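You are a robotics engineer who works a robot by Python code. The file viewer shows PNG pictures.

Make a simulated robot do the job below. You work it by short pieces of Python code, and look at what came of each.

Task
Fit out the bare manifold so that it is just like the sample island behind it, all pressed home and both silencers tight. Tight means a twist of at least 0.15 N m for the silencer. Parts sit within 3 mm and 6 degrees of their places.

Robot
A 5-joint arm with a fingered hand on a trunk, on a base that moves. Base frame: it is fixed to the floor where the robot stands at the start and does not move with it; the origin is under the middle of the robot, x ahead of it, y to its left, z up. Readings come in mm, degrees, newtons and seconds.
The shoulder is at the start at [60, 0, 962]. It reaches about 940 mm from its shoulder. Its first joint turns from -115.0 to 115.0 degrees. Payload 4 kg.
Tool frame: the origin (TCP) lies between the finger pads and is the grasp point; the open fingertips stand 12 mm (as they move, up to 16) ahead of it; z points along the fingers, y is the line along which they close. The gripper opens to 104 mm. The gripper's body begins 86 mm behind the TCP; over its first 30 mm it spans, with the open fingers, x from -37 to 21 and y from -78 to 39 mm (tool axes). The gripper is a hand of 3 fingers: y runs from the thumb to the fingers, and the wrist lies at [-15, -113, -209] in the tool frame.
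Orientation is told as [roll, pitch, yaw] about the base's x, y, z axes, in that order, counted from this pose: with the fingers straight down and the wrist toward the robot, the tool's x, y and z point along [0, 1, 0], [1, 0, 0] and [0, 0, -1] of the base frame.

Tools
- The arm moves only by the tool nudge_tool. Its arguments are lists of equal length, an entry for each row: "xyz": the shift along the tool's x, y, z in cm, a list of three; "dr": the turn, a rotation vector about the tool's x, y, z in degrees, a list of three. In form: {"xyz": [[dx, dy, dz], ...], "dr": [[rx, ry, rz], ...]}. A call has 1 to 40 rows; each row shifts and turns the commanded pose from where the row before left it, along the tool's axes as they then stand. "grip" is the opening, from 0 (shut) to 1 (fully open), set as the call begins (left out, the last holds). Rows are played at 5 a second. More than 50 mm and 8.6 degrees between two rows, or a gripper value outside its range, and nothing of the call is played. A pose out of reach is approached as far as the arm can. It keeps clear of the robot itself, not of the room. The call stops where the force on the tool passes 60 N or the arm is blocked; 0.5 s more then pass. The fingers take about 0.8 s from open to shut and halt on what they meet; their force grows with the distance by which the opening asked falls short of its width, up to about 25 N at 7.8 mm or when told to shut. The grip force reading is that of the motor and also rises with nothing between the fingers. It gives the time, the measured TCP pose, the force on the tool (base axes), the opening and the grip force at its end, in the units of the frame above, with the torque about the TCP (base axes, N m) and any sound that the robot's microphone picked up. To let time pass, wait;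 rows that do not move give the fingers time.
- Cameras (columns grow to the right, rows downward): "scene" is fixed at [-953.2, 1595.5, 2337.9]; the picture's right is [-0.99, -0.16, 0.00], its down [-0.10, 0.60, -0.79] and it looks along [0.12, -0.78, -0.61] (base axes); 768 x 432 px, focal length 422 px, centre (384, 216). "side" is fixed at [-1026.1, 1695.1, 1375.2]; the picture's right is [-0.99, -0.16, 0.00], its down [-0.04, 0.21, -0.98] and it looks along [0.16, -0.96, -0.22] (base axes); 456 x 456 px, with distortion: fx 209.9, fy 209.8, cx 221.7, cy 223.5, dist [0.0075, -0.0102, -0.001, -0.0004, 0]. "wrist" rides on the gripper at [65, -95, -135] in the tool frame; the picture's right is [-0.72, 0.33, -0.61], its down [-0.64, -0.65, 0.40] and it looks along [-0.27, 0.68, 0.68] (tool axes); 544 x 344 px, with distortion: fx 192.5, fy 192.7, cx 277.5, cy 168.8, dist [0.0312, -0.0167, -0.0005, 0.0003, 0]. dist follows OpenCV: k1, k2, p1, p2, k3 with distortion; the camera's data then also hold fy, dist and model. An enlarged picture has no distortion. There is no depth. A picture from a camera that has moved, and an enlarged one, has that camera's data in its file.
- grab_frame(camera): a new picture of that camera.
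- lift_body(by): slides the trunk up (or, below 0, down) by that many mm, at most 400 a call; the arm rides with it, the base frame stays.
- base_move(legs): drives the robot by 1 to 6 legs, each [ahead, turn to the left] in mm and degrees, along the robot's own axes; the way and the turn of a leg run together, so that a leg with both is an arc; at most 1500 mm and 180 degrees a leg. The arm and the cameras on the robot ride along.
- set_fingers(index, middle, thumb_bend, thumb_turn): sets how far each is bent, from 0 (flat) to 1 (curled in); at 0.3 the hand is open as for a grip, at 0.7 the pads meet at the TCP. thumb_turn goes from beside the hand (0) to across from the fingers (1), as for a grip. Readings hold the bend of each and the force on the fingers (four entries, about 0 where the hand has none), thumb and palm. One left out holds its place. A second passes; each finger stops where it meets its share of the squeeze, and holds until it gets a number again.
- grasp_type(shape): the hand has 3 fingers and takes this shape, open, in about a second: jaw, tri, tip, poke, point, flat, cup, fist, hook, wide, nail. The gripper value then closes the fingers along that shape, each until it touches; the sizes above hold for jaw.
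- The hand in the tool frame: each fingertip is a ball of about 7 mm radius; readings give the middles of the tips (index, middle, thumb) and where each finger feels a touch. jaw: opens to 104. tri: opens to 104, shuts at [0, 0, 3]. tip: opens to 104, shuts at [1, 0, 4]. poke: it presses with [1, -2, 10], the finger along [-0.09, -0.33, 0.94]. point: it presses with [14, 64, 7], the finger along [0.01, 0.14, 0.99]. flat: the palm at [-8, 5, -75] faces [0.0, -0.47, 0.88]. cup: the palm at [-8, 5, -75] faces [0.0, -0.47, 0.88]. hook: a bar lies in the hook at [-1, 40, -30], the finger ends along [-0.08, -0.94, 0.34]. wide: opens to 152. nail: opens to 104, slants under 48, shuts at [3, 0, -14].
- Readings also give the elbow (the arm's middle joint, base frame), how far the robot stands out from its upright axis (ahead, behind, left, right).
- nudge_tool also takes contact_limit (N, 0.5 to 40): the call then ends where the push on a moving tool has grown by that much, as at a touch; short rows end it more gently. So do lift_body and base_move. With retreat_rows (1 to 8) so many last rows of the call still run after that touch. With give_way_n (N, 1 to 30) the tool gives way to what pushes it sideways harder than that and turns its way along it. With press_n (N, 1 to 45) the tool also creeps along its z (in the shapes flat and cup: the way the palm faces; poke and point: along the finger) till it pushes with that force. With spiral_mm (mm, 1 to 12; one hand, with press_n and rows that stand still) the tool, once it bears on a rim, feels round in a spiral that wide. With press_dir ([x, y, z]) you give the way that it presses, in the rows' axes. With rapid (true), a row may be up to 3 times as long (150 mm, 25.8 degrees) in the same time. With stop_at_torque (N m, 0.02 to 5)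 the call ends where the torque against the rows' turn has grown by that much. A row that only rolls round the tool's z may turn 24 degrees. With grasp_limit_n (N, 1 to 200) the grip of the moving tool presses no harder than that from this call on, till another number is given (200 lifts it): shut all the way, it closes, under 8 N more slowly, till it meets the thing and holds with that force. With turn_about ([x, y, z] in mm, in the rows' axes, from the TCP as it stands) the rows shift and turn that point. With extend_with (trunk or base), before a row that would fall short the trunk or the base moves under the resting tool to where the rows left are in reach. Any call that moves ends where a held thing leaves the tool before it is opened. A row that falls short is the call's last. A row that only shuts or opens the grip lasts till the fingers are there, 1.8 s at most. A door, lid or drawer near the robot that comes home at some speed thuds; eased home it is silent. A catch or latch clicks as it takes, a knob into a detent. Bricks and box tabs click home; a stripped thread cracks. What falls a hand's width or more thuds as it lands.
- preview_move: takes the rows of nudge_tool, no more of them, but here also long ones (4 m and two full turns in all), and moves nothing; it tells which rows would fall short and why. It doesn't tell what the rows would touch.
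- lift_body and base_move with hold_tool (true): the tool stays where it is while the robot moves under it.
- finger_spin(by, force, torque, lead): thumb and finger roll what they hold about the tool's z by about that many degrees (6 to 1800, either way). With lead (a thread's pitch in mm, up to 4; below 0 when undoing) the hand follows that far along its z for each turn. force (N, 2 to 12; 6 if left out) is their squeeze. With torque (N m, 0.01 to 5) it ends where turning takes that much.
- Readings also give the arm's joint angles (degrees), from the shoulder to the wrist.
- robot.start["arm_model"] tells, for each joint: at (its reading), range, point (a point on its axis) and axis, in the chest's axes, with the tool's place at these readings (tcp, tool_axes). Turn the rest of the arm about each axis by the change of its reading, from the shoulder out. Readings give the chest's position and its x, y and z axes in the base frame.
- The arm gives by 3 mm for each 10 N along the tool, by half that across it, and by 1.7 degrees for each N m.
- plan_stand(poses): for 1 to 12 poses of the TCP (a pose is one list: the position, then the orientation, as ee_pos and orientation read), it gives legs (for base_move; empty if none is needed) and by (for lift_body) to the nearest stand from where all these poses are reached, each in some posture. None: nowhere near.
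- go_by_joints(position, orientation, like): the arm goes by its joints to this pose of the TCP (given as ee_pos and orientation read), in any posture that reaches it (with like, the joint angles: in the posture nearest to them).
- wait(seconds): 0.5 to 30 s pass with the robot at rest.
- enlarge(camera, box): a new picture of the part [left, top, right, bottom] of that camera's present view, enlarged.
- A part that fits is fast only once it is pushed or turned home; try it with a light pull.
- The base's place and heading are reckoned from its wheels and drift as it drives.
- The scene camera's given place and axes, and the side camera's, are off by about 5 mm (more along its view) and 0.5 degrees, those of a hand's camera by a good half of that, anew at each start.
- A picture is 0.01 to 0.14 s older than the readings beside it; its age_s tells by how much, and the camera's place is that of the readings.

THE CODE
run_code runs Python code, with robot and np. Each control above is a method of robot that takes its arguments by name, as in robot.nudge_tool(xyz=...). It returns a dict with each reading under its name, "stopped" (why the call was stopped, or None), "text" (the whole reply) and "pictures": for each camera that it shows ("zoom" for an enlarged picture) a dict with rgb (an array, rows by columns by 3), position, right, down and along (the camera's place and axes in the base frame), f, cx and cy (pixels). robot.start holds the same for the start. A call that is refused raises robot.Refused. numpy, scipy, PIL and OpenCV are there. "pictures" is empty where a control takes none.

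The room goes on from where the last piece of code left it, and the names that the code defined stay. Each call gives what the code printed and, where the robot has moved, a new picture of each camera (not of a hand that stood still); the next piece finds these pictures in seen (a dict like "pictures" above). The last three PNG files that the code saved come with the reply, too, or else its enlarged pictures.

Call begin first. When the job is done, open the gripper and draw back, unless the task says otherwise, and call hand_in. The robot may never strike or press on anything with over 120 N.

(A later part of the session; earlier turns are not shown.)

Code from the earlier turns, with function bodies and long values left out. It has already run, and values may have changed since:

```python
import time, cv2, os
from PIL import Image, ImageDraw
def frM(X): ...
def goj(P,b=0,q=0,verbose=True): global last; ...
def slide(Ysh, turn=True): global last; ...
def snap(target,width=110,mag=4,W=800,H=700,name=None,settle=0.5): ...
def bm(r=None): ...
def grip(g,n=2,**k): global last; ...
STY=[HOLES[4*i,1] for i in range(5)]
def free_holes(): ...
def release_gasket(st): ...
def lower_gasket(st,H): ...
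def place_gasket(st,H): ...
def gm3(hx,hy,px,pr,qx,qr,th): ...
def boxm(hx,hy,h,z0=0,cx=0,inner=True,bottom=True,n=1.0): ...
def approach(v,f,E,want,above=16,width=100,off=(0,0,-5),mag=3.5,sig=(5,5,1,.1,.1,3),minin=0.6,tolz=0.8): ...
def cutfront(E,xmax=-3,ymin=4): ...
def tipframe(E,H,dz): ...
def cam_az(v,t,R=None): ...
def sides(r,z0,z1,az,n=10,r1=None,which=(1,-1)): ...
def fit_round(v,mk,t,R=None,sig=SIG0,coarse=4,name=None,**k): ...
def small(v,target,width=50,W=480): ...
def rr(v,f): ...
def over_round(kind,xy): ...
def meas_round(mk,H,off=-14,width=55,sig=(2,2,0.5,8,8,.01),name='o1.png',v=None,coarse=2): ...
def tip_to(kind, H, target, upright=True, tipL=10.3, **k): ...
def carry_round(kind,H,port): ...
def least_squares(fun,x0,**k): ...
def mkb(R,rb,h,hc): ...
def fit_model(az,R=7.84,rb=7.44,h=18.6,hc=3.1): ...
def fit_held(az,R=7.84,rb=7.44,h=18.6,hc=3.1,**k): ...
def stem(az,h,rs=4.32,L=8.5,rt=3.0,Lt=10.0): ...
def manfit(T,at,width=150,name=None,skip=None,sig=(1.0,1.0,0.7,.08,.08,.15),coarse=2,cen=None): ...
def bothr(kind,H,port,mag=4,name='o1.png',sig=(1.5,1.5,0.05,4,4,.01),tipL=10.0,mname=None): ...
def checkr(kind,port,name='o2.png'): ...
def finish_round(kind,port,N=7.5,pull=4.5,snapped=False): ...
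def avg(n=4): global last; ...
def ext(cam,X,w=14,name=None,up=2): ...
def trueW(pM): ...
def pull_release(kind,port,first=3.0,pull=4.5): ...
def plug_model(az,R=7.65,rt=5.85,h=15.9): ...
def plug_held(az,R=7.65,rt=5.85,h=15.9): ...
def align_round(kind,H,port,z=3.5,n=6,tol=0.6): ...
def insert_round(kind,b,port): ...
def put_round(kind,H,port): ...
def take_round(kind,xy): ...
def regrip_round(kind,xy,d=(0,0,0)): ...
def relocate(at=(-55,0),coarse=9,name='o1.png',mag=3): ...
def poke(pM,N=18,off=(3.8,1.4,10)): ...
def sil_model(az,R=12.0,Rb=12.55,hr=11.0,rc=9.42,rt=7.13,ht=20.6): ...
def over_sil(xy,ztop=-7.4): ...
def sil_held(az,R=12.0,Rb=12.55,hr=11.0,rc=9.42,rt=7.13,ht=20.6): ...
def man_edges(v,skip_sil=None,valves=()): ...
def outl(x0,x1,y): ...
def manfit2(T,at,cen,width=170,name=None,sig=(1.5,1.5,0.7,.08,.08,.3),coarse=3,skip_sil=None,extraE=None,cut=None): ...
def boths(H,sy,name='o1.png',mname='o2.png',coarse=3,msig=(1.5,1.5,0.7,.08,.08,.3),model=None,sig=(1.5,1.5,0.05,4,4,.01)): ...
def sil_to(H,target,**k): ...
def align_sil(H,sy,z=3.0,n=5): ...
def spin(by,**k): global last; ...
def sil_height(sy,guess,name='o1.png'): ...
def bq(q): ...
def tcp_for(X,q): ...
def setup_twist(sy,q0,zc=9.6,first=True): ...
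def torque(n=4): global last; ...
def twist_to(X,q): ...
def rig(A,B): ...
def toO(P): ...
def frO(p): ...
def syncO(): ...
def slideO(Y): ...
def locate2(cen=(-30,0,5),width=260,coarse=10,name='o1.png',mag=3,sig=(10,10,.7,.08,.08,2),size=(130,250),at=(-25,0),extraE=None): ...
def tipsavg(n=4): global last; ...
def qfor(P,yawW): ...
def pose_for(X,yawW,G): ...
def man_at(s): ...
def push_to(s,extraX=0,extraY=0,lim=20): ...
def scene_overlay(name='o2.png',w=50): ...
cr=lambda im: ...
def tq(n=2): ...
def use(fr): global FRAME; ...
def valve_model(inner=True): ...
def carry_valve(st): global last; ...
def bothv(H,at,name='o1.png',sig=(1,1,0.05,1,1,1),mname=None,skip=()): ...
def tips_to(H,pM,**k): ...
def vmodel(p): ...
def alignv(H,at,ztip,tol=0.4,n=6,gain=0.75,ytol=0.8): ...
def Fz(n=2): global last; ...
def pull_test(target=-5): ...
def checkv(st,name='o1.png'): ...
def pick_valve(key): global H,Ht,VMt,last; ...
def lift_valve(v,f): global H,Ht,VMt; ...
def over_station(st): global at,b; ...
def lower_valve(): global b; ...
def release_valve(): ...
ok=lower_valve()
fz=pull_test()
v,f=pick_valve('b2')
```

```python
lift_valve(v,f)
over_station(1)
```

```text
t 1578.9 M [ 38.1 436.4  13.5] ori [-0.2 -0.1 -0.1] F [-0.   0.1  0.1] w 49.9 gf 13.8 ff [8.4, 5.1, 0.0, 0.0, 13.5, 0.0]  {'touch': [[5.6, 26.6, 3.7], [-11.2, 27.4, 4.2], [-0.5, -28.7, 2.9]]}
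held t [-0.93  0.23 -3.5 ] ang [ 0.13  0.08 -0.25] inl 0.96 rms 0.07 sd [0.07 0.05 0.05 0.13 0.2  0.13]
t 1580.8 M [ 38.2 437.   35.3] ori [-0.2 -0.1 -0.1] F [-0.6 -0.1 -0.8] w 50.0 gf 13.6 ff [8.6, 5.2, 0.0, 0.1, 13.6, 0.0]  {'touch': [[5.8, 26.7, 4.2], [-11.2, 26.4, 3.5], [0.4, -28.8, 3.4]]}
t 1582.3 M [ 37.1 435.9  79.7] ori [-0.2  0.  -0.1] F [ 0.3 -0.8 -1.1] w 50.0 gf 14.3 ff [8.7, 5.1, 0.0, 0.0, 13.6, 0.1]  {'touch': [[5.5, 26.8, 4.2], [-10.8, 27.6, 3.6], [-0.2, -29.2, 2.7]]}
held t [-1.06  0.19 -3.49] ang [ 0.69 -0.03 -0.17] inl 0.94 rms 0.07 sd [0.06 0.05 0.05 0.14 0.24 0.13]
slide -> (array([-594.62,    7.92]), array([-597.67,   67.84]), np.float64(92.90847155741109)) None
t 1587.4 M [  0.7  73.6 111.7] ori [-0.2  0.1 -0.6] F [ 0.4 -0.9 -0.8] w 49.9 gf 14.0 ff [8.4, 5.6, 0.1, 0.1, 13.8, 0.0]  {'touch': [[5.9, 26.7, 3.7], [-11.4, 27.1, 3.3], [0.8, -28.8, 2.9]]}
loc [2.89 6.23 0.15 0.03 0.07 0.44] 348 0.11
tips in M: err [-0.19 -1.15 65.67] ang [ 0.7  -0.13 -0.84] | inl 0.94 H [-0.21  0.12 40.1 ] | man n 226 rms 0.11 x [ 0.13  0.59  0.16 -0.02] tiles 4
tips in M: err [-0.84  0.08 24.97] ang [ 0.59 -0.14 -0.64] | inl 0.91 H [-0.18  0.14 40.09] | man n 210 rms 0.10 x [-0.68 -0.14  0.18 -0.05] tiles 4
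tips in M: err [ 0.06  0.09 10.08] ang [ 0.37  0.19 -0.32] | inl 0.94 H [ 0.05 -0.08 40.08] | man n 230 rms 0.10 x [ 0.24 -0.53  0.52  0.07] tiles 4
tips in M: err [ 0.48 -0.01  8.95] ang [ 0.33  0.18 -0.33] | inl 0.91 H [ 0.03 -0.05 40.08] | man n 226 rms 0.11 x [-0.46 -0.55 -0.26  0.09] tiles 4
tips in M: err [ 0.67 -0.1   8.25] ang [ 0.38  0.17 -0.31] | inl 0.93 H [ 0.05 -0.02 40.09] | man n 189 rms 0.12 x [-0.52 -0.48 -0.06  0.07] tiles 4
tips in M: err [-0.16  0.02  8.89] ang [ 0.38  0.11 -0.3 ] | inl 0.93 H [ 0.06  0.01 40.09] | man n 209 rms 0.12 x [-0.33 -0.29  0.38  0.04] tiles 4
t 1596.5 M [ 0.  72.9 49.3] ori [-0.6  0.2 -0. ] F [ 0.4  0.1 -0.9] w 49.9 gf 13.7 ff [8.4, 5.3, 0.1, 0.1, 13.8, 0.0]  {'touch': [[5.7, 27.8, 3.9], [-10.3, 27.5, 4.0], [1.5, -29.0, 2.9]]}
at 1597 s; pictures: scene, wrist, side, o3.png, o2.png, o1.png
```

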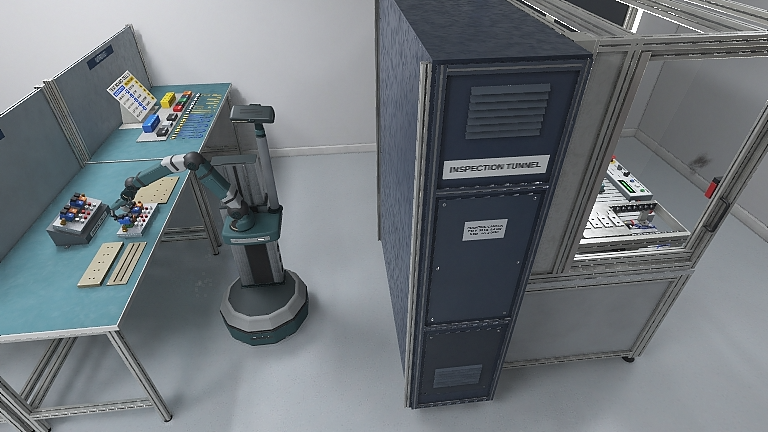

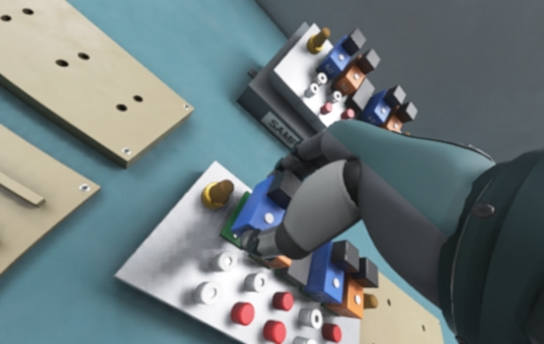

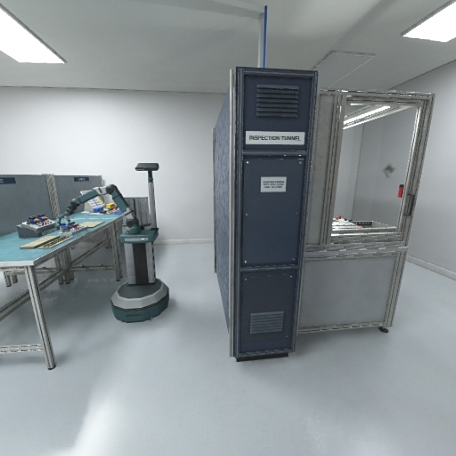

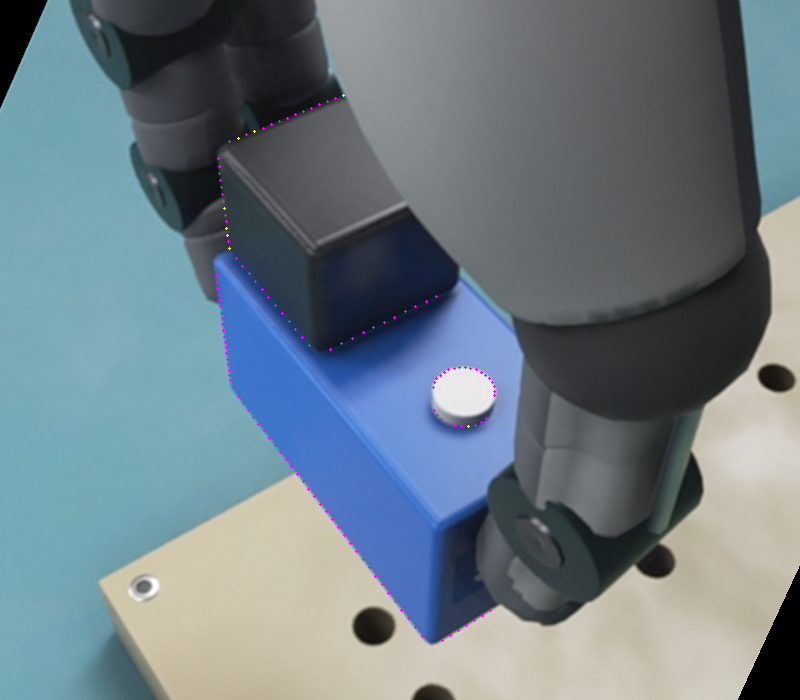

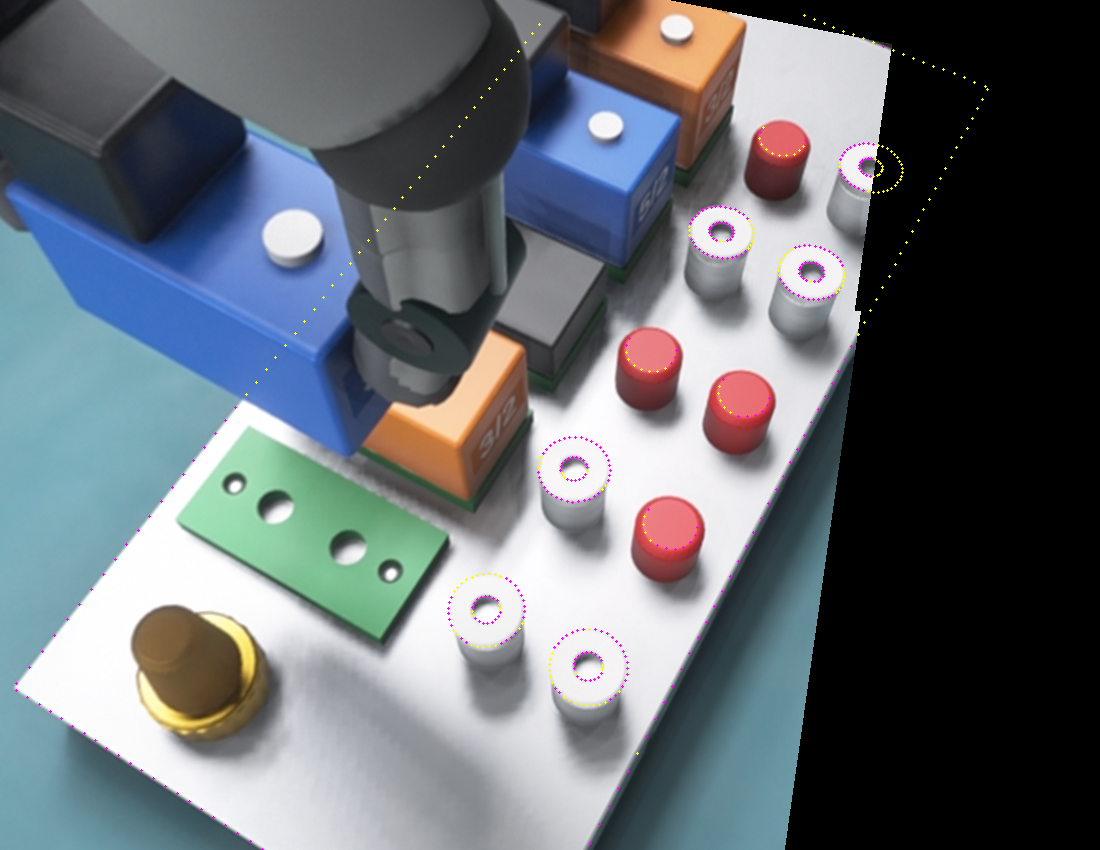

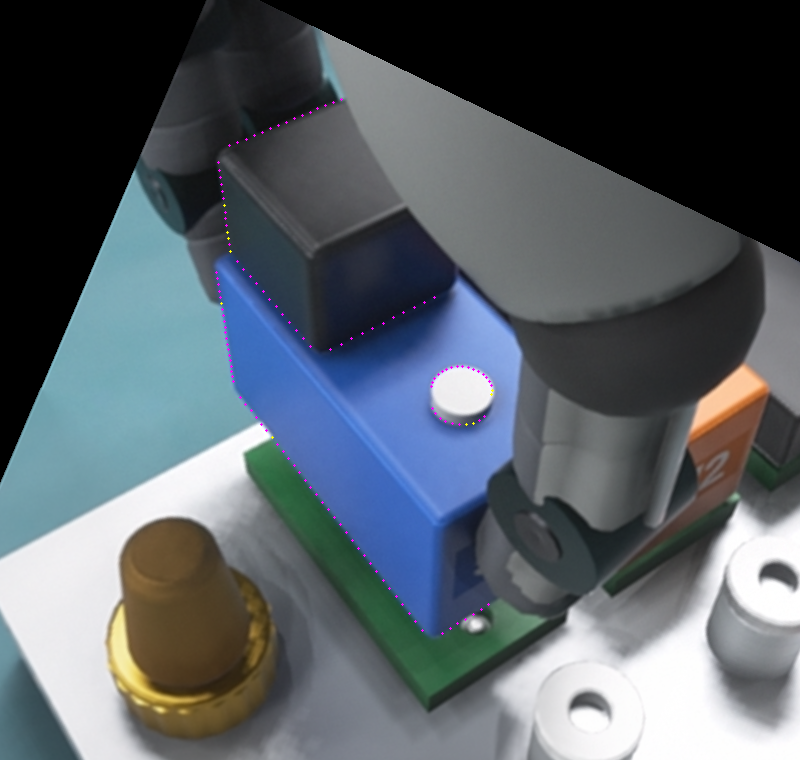

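```python
ok=lower_valve();print(ok)
if ok:
    fz=pull_test();assert fz<-4
    release_valve()
    goj(frM([0,STY[0]+1,95]),0,0,verbose=False)
    checkv(1,name='o3.png')
```

```text
t 1599.3 M [ 0.6 74.  37.8] ori [-0.5  0.1 -0. ] F [ 0.8  0.1 -0.7] w 49.9 gf 14.4 ff [8.6, 5.8, 0.0, 0.0, 13.8, 0.0] STOP stopped in row 11: the force on the tool changed by as much as was asked; the commanded pose now lies on the row's line, as far al {'touch': [[6.0, 27.6, 3.9], [-9.7, 26.8, 3.1], [1.0, -28.2, 3.1]], 'stopped in row 11': "the force on the tool changed by as much as was asked; the commanded pose now lies on the row's line, as far along as the tool got"}
tips in M: err [ 0.36 -0.41 -2.98] ang [-0.65  0.13 -0.16] | inl 0.91 H [-0.71 -0.19 40.08] | man n 242 rms 0.10 x [-0.05 -0.23  0.61  0.04] tiles 4
t 1601.1 M [ 0.9 72.8 35.6] ori [-0.5 -0.2 -0.1] F [0.1 0.2 3.2] w 50.0 gf 13.7 ff [8.1, 5.9, 0.1, 0.1, 13.2, 0.0]  {'touch': [[5.5, 27.0, 4.0], [-10.6, 26.5, 3.3], [0.9, -29.6, 3.4]]}
tips in M: err [ 0.16 -0.33 -4.18] ang [-1.22  0.15 -0.26] | inl 0.94 H [-1.06 -0.26 39.27] | man n 239 rms 0.10 x [-0.23 -0.73  0.    0.06] tiles 4
t 1602.4 M [ 1.1 73.2 35.5] ori [-0.4 -0.1 -0.1] F [-0.1  0.2  3.9] w 47.5 gf 22.0 ff [13.1, 9.0, 0.0, 0.0, 22.2, 0.1]  {'touch': [[5.7, 27.2, 3.7], [-11.5, 27.5, 2.8], [-0.8, -29.3, 2.8]]}
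t 1604.5 M [ 1.4 73.8 27.9] ori [-0.4 -0.5 -0. ] F [-0.4  0.3 10.9] w 46.8 gf 22.4 ff [14.4, 8.7, 0.0, 0.1, 22.4, 0.0]  {'touch': [[6.4, 27.3, 4.0], [-12.1, 27.1, 3.7], [0.3, -29.2, 2.9]], 'heard': 'snap'}
F [ 0.65 -1.16 13.99] M [0.01, 0.028, -0.065] ff [14.95  8.65  0.05  0.05 22.85  0.05] touch [[7.1, 27.0, 3.6], [-11.0, 26.8, 3.0], [0.0, -28.7, 3.0]] pos [ 1.39 73.51 27.84]
tips in M: err [  0.61  -0.7  -10.16] ang [-0.66 -0.01  0.02] | inl 0.94 H [-0.87 -0.35 38.35] | man n 236 rms 0.10 x [ 0.26 -0.41 -0.83  0.  ] tiles 4
True
  up 3.5 Fz 7.3 z 28.2 
  up 3.3 Fz 2.2 z 29.3 
  up 2.0 Fz 0.1 z 28.8 
  up 1.4 Fz -2.1 z 29.0 
  up 0.8 Fz -2.5 z 29.0 
  up 0.7 Fz -4.7 z 29.2 
t 1614.7 M [ 0.4 73.3 30.2] ori [-0.3  0.  -0. ] F [ 0.  -0.1 -1.4] w 62.7 gf 0.1 ff [0.1, 0.0, 0.0, 0.0, 0.0, 0.0]  
t 1617.0 M [-0.3 73.  74.1] ori [-0.3  0.1 -0. ] F [1.2 1.  0. ] w 62.6 gf 0.0 ff [0.0, 0.1, 0.1, 0.0, 0.1, 0.0]  
valve 1 err [ 0.47 -0.18 -1.47] ang [-1.04 -0.75 -0.28] inl 0.67 man n 194
at 1618 s; pictures: scene, wrist, side, o2.png, o1.png, o3.png
```

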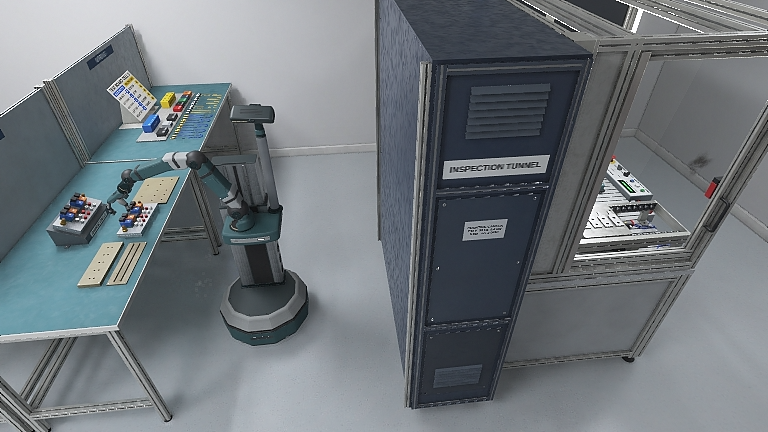

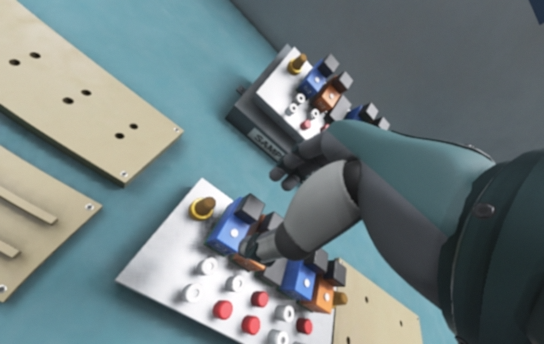

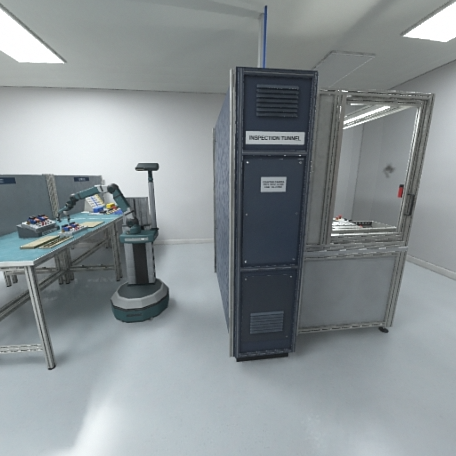

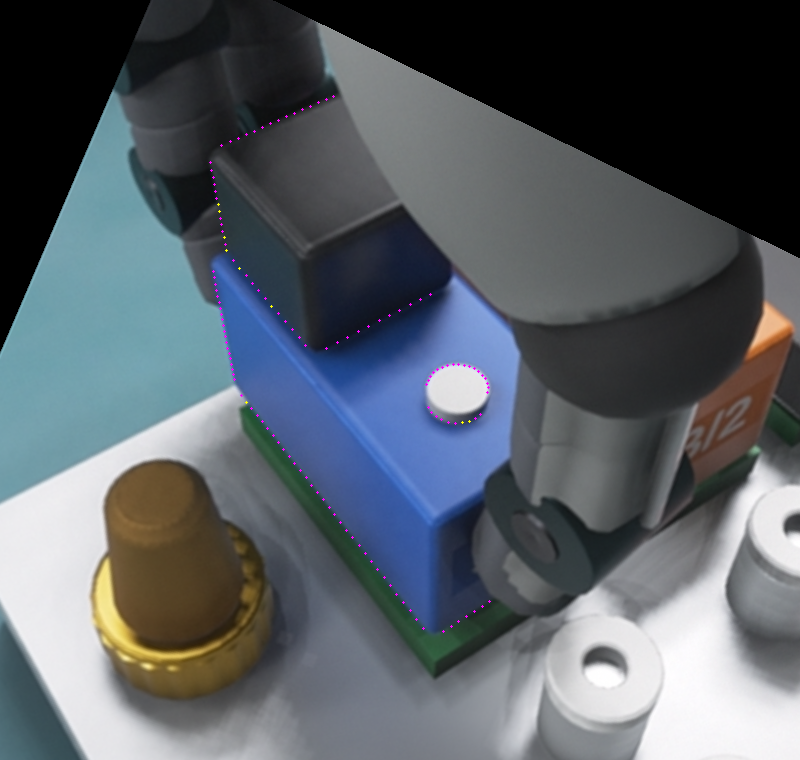

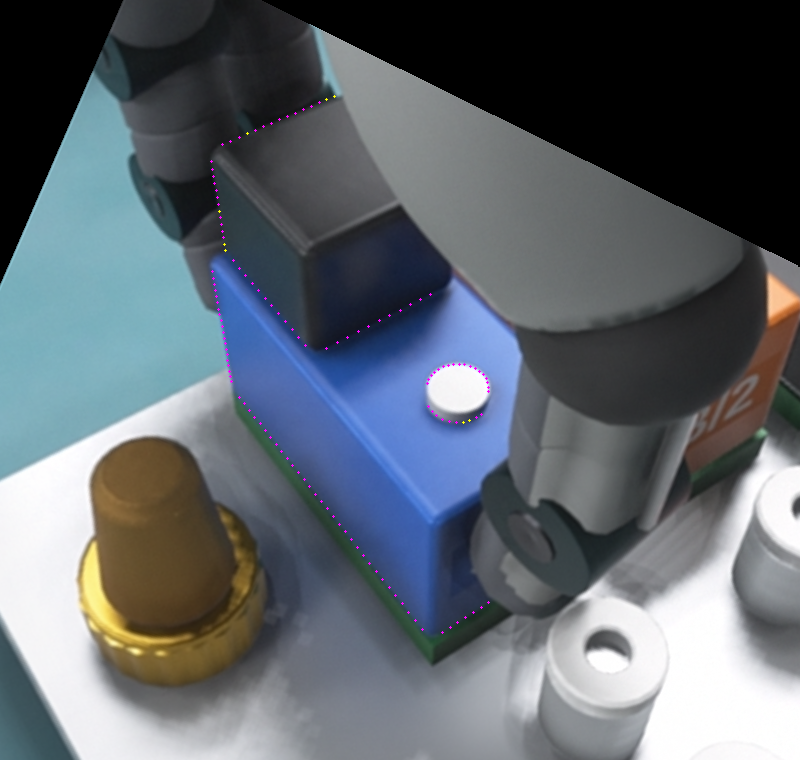

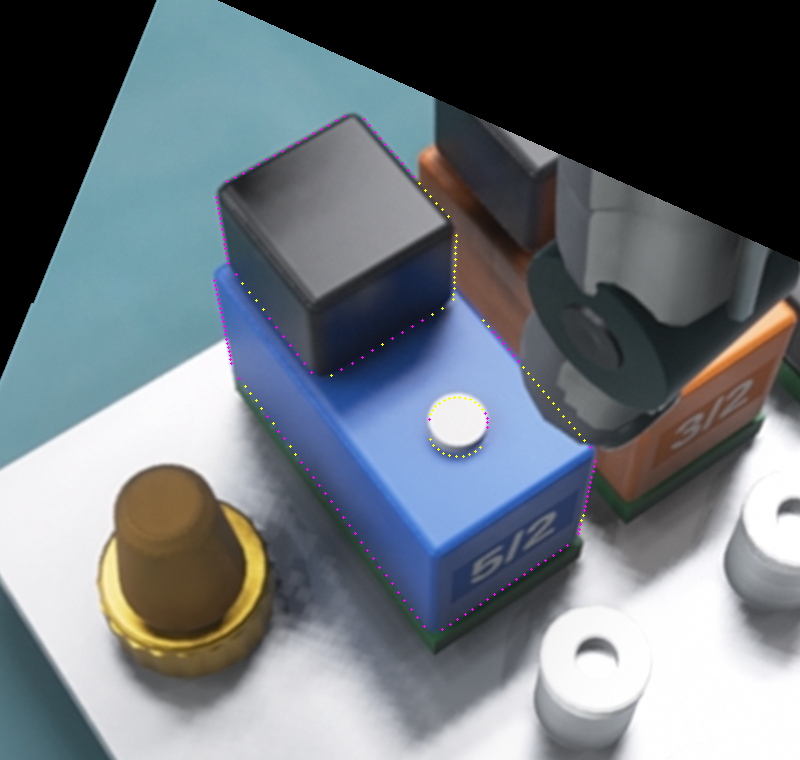

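```python
grip(1.0,n=1)
goj(frM([-40,0,130]),0,0,verbose=False)
slide(-30,turn=False)
goj(frM([-130,-65,75]),0,0,verbose=False);bm()
m=locate2(cen=(-30,0,5),coarse=10,name=None)
v1=snap(frM([-25,0,15]),330,3,1200,760,name='o1.png')
vs=snap(frM([235,0,70]),340,5,1200,700,name='o2.png')
z=robot.enlarge(camera='scene',box=[45,185,175,258]);Image.fromarray(z['pictures']['zoom']['rgb']).resize((1152,648),Image.LANCZOS).save('o3.png')
```

```text
t 1623.4 M [-1.  75.8 94.5] ori [ 0.1  0.  -0.5] F [ 0.  -0.1  0. ] w 97.7 gf 0.0 ff [0.1, 0.0, 0.1, 0.1, 0.1, 0.0]  
slide -> (array([-594.53,  -87.9 ]), array([-597.03,  -27.95]), np.float64(92.38564407452137)) None
t 1627.3 M [-131.   -64.9   75. ] ori [ 0.2  0.2 -6.4] F [ 0.2  0.7 -0.4] w 97.7 gf 0.0 ff [0.1, 0.0, 0.0, 0.0, 0.0, 0.1]  
loc [-0.64  0.01 -0.56 -0.    0.05  0.03] 326 0.13
at 1637 s; pictures: scene, wrist, side, o1.png, o2.png, o3.png
```

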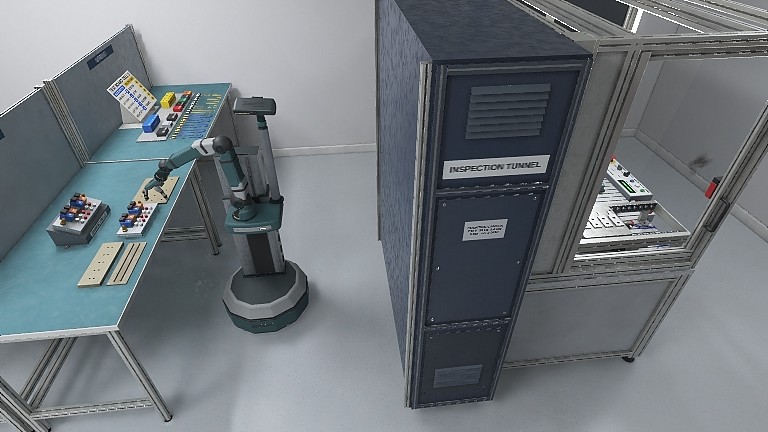

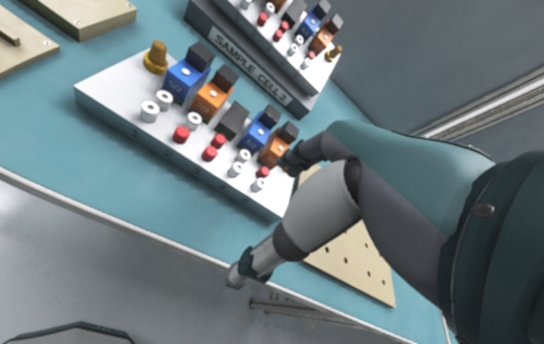

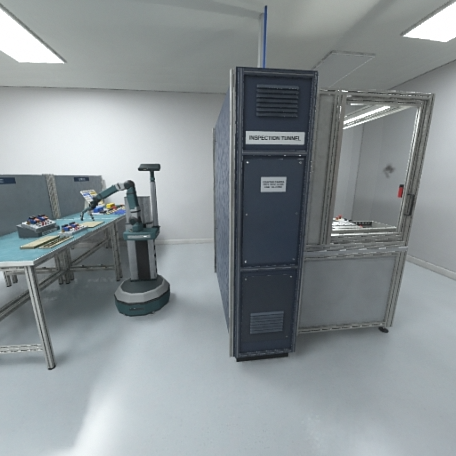

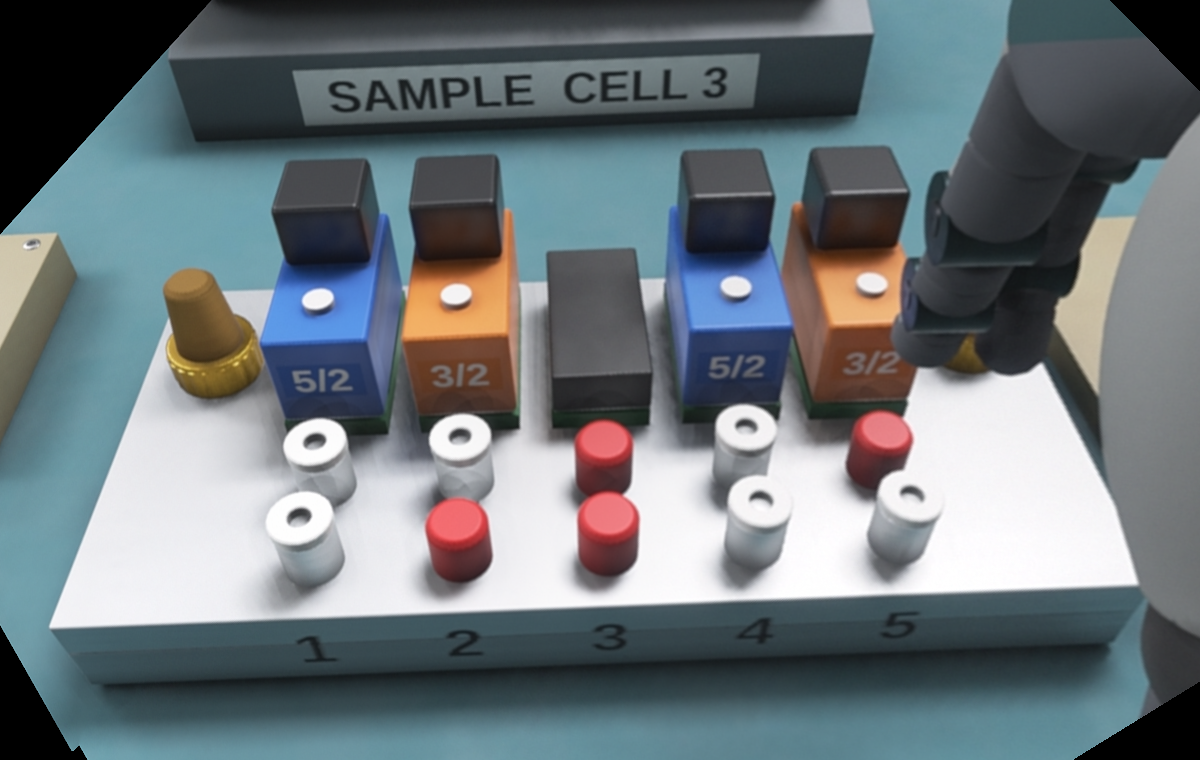

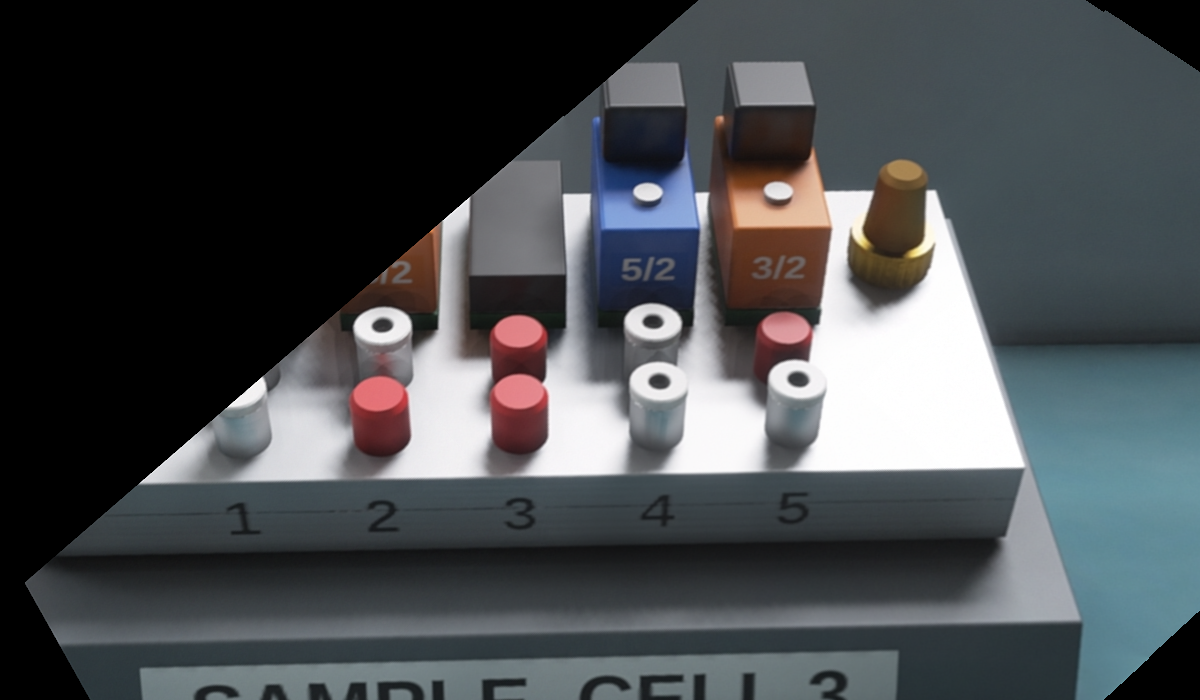

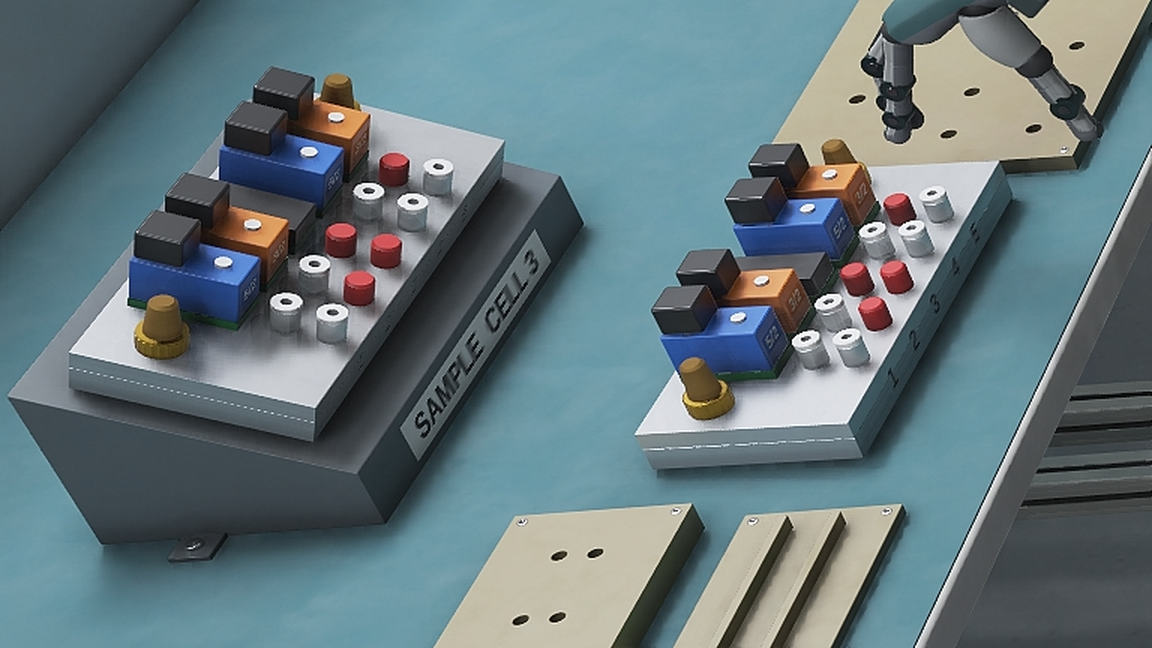

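```python
goj(frM([-140,-160,70]),0,0,verbose=False);bm()
v1=snap(frM([-15,-70,15]),190,5,1200,760,name='o1.png')
try: print(sil_height(-1,0.7,name='o3.png'))
except Exception as ex: print(ex)
a=robot.start['pictures']['scene']['rgb']
goj(frM([-190,-60,190]),0,0,verbose=False);bm()
b_=robot.grab_frame(camera='scene')['pictures']['scene']['rgb']
cr=lambda im:cv2.resize(im[170:295,40:190],None,fx=5,fy=5,interpolation=cv2.INTER_CUBIC)
Image.fromarray(np.hstack([cr(a),cr(b_)])).save('o2.png')
```

```text
t 1640.8 M [-141.4 -160.5   70.6] ori [  0.   -0.1 -18. ] F [0.1 0.2 0. ] w 97.7 gf 0.1 ff [0.1, 0.0, 0.1, 0.0, 0.1, 0.0]  
gap 0.78 xy [0.05 0.05] inl 0.66 in tool [ 89.02 119.24  58.31] man n 241
0.7799818120616369
t 1648.6 M [-191.3  -59.3  190.2] ori [ 0.1  0.2 -6.8] F [0.  0.3 1. ] w 97.7 gf 0.1 ff [0.0, 0.0, 0.0, 0.1, 0.0, 0.1]
at 1649 s; pictures: scene, wrist, side, o1.png, o3.png, o2.png
```

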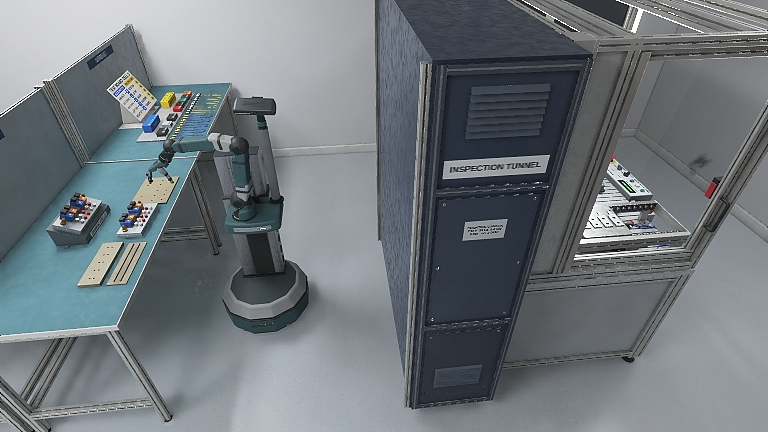

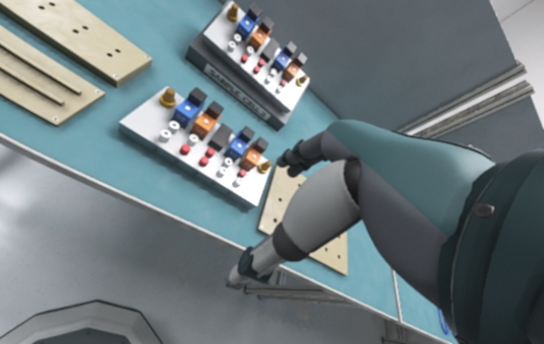

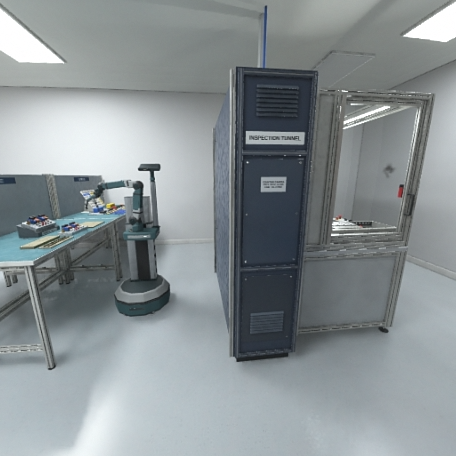

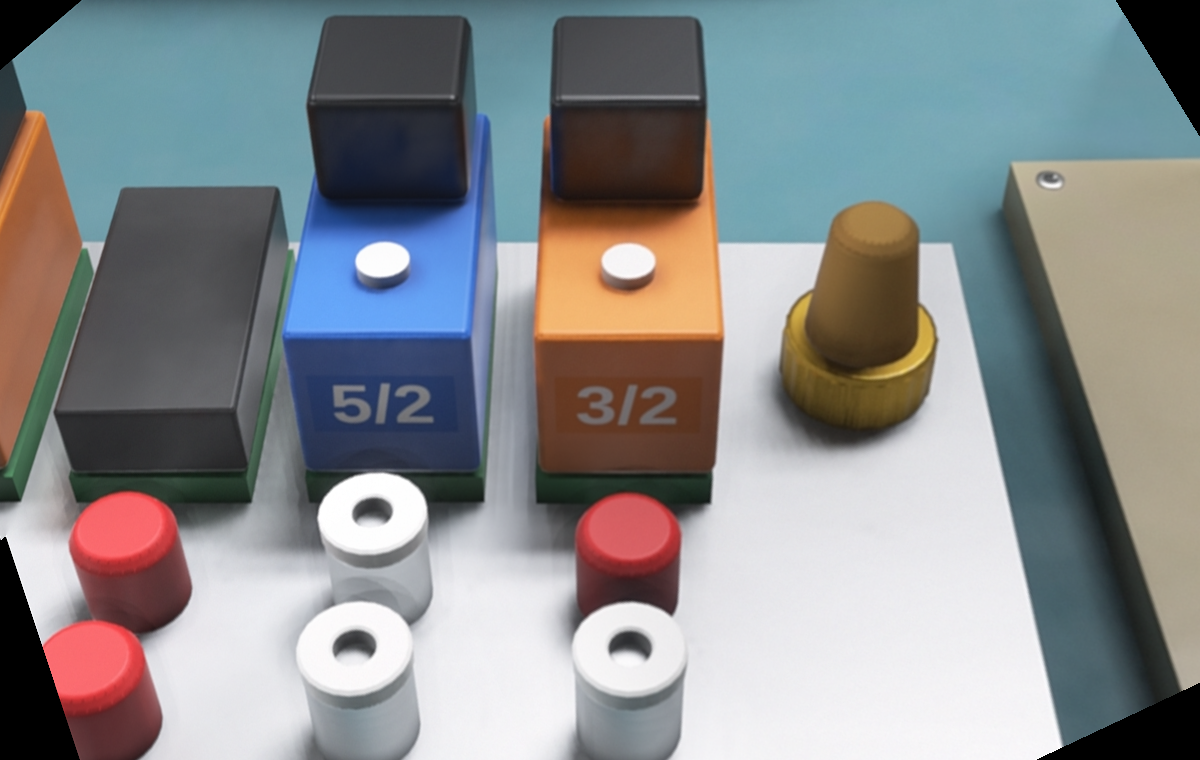

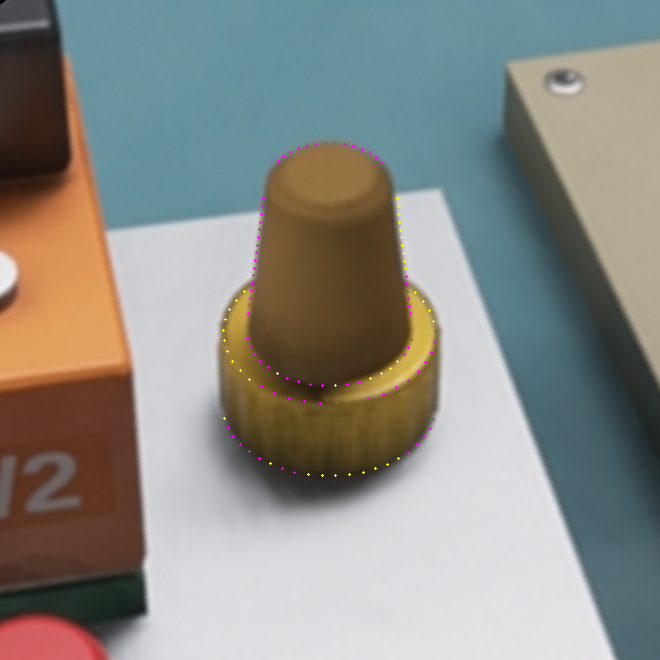

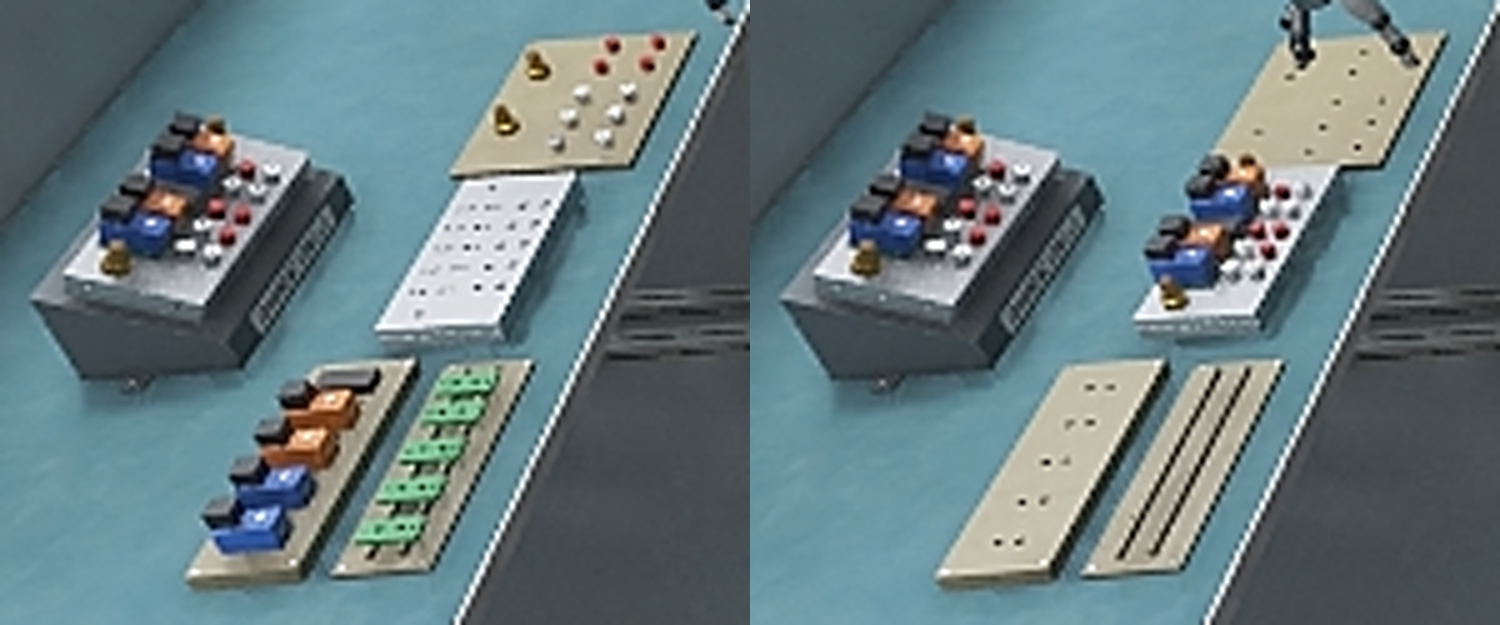

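Request:
hand_in()

```text
Handed in.
```

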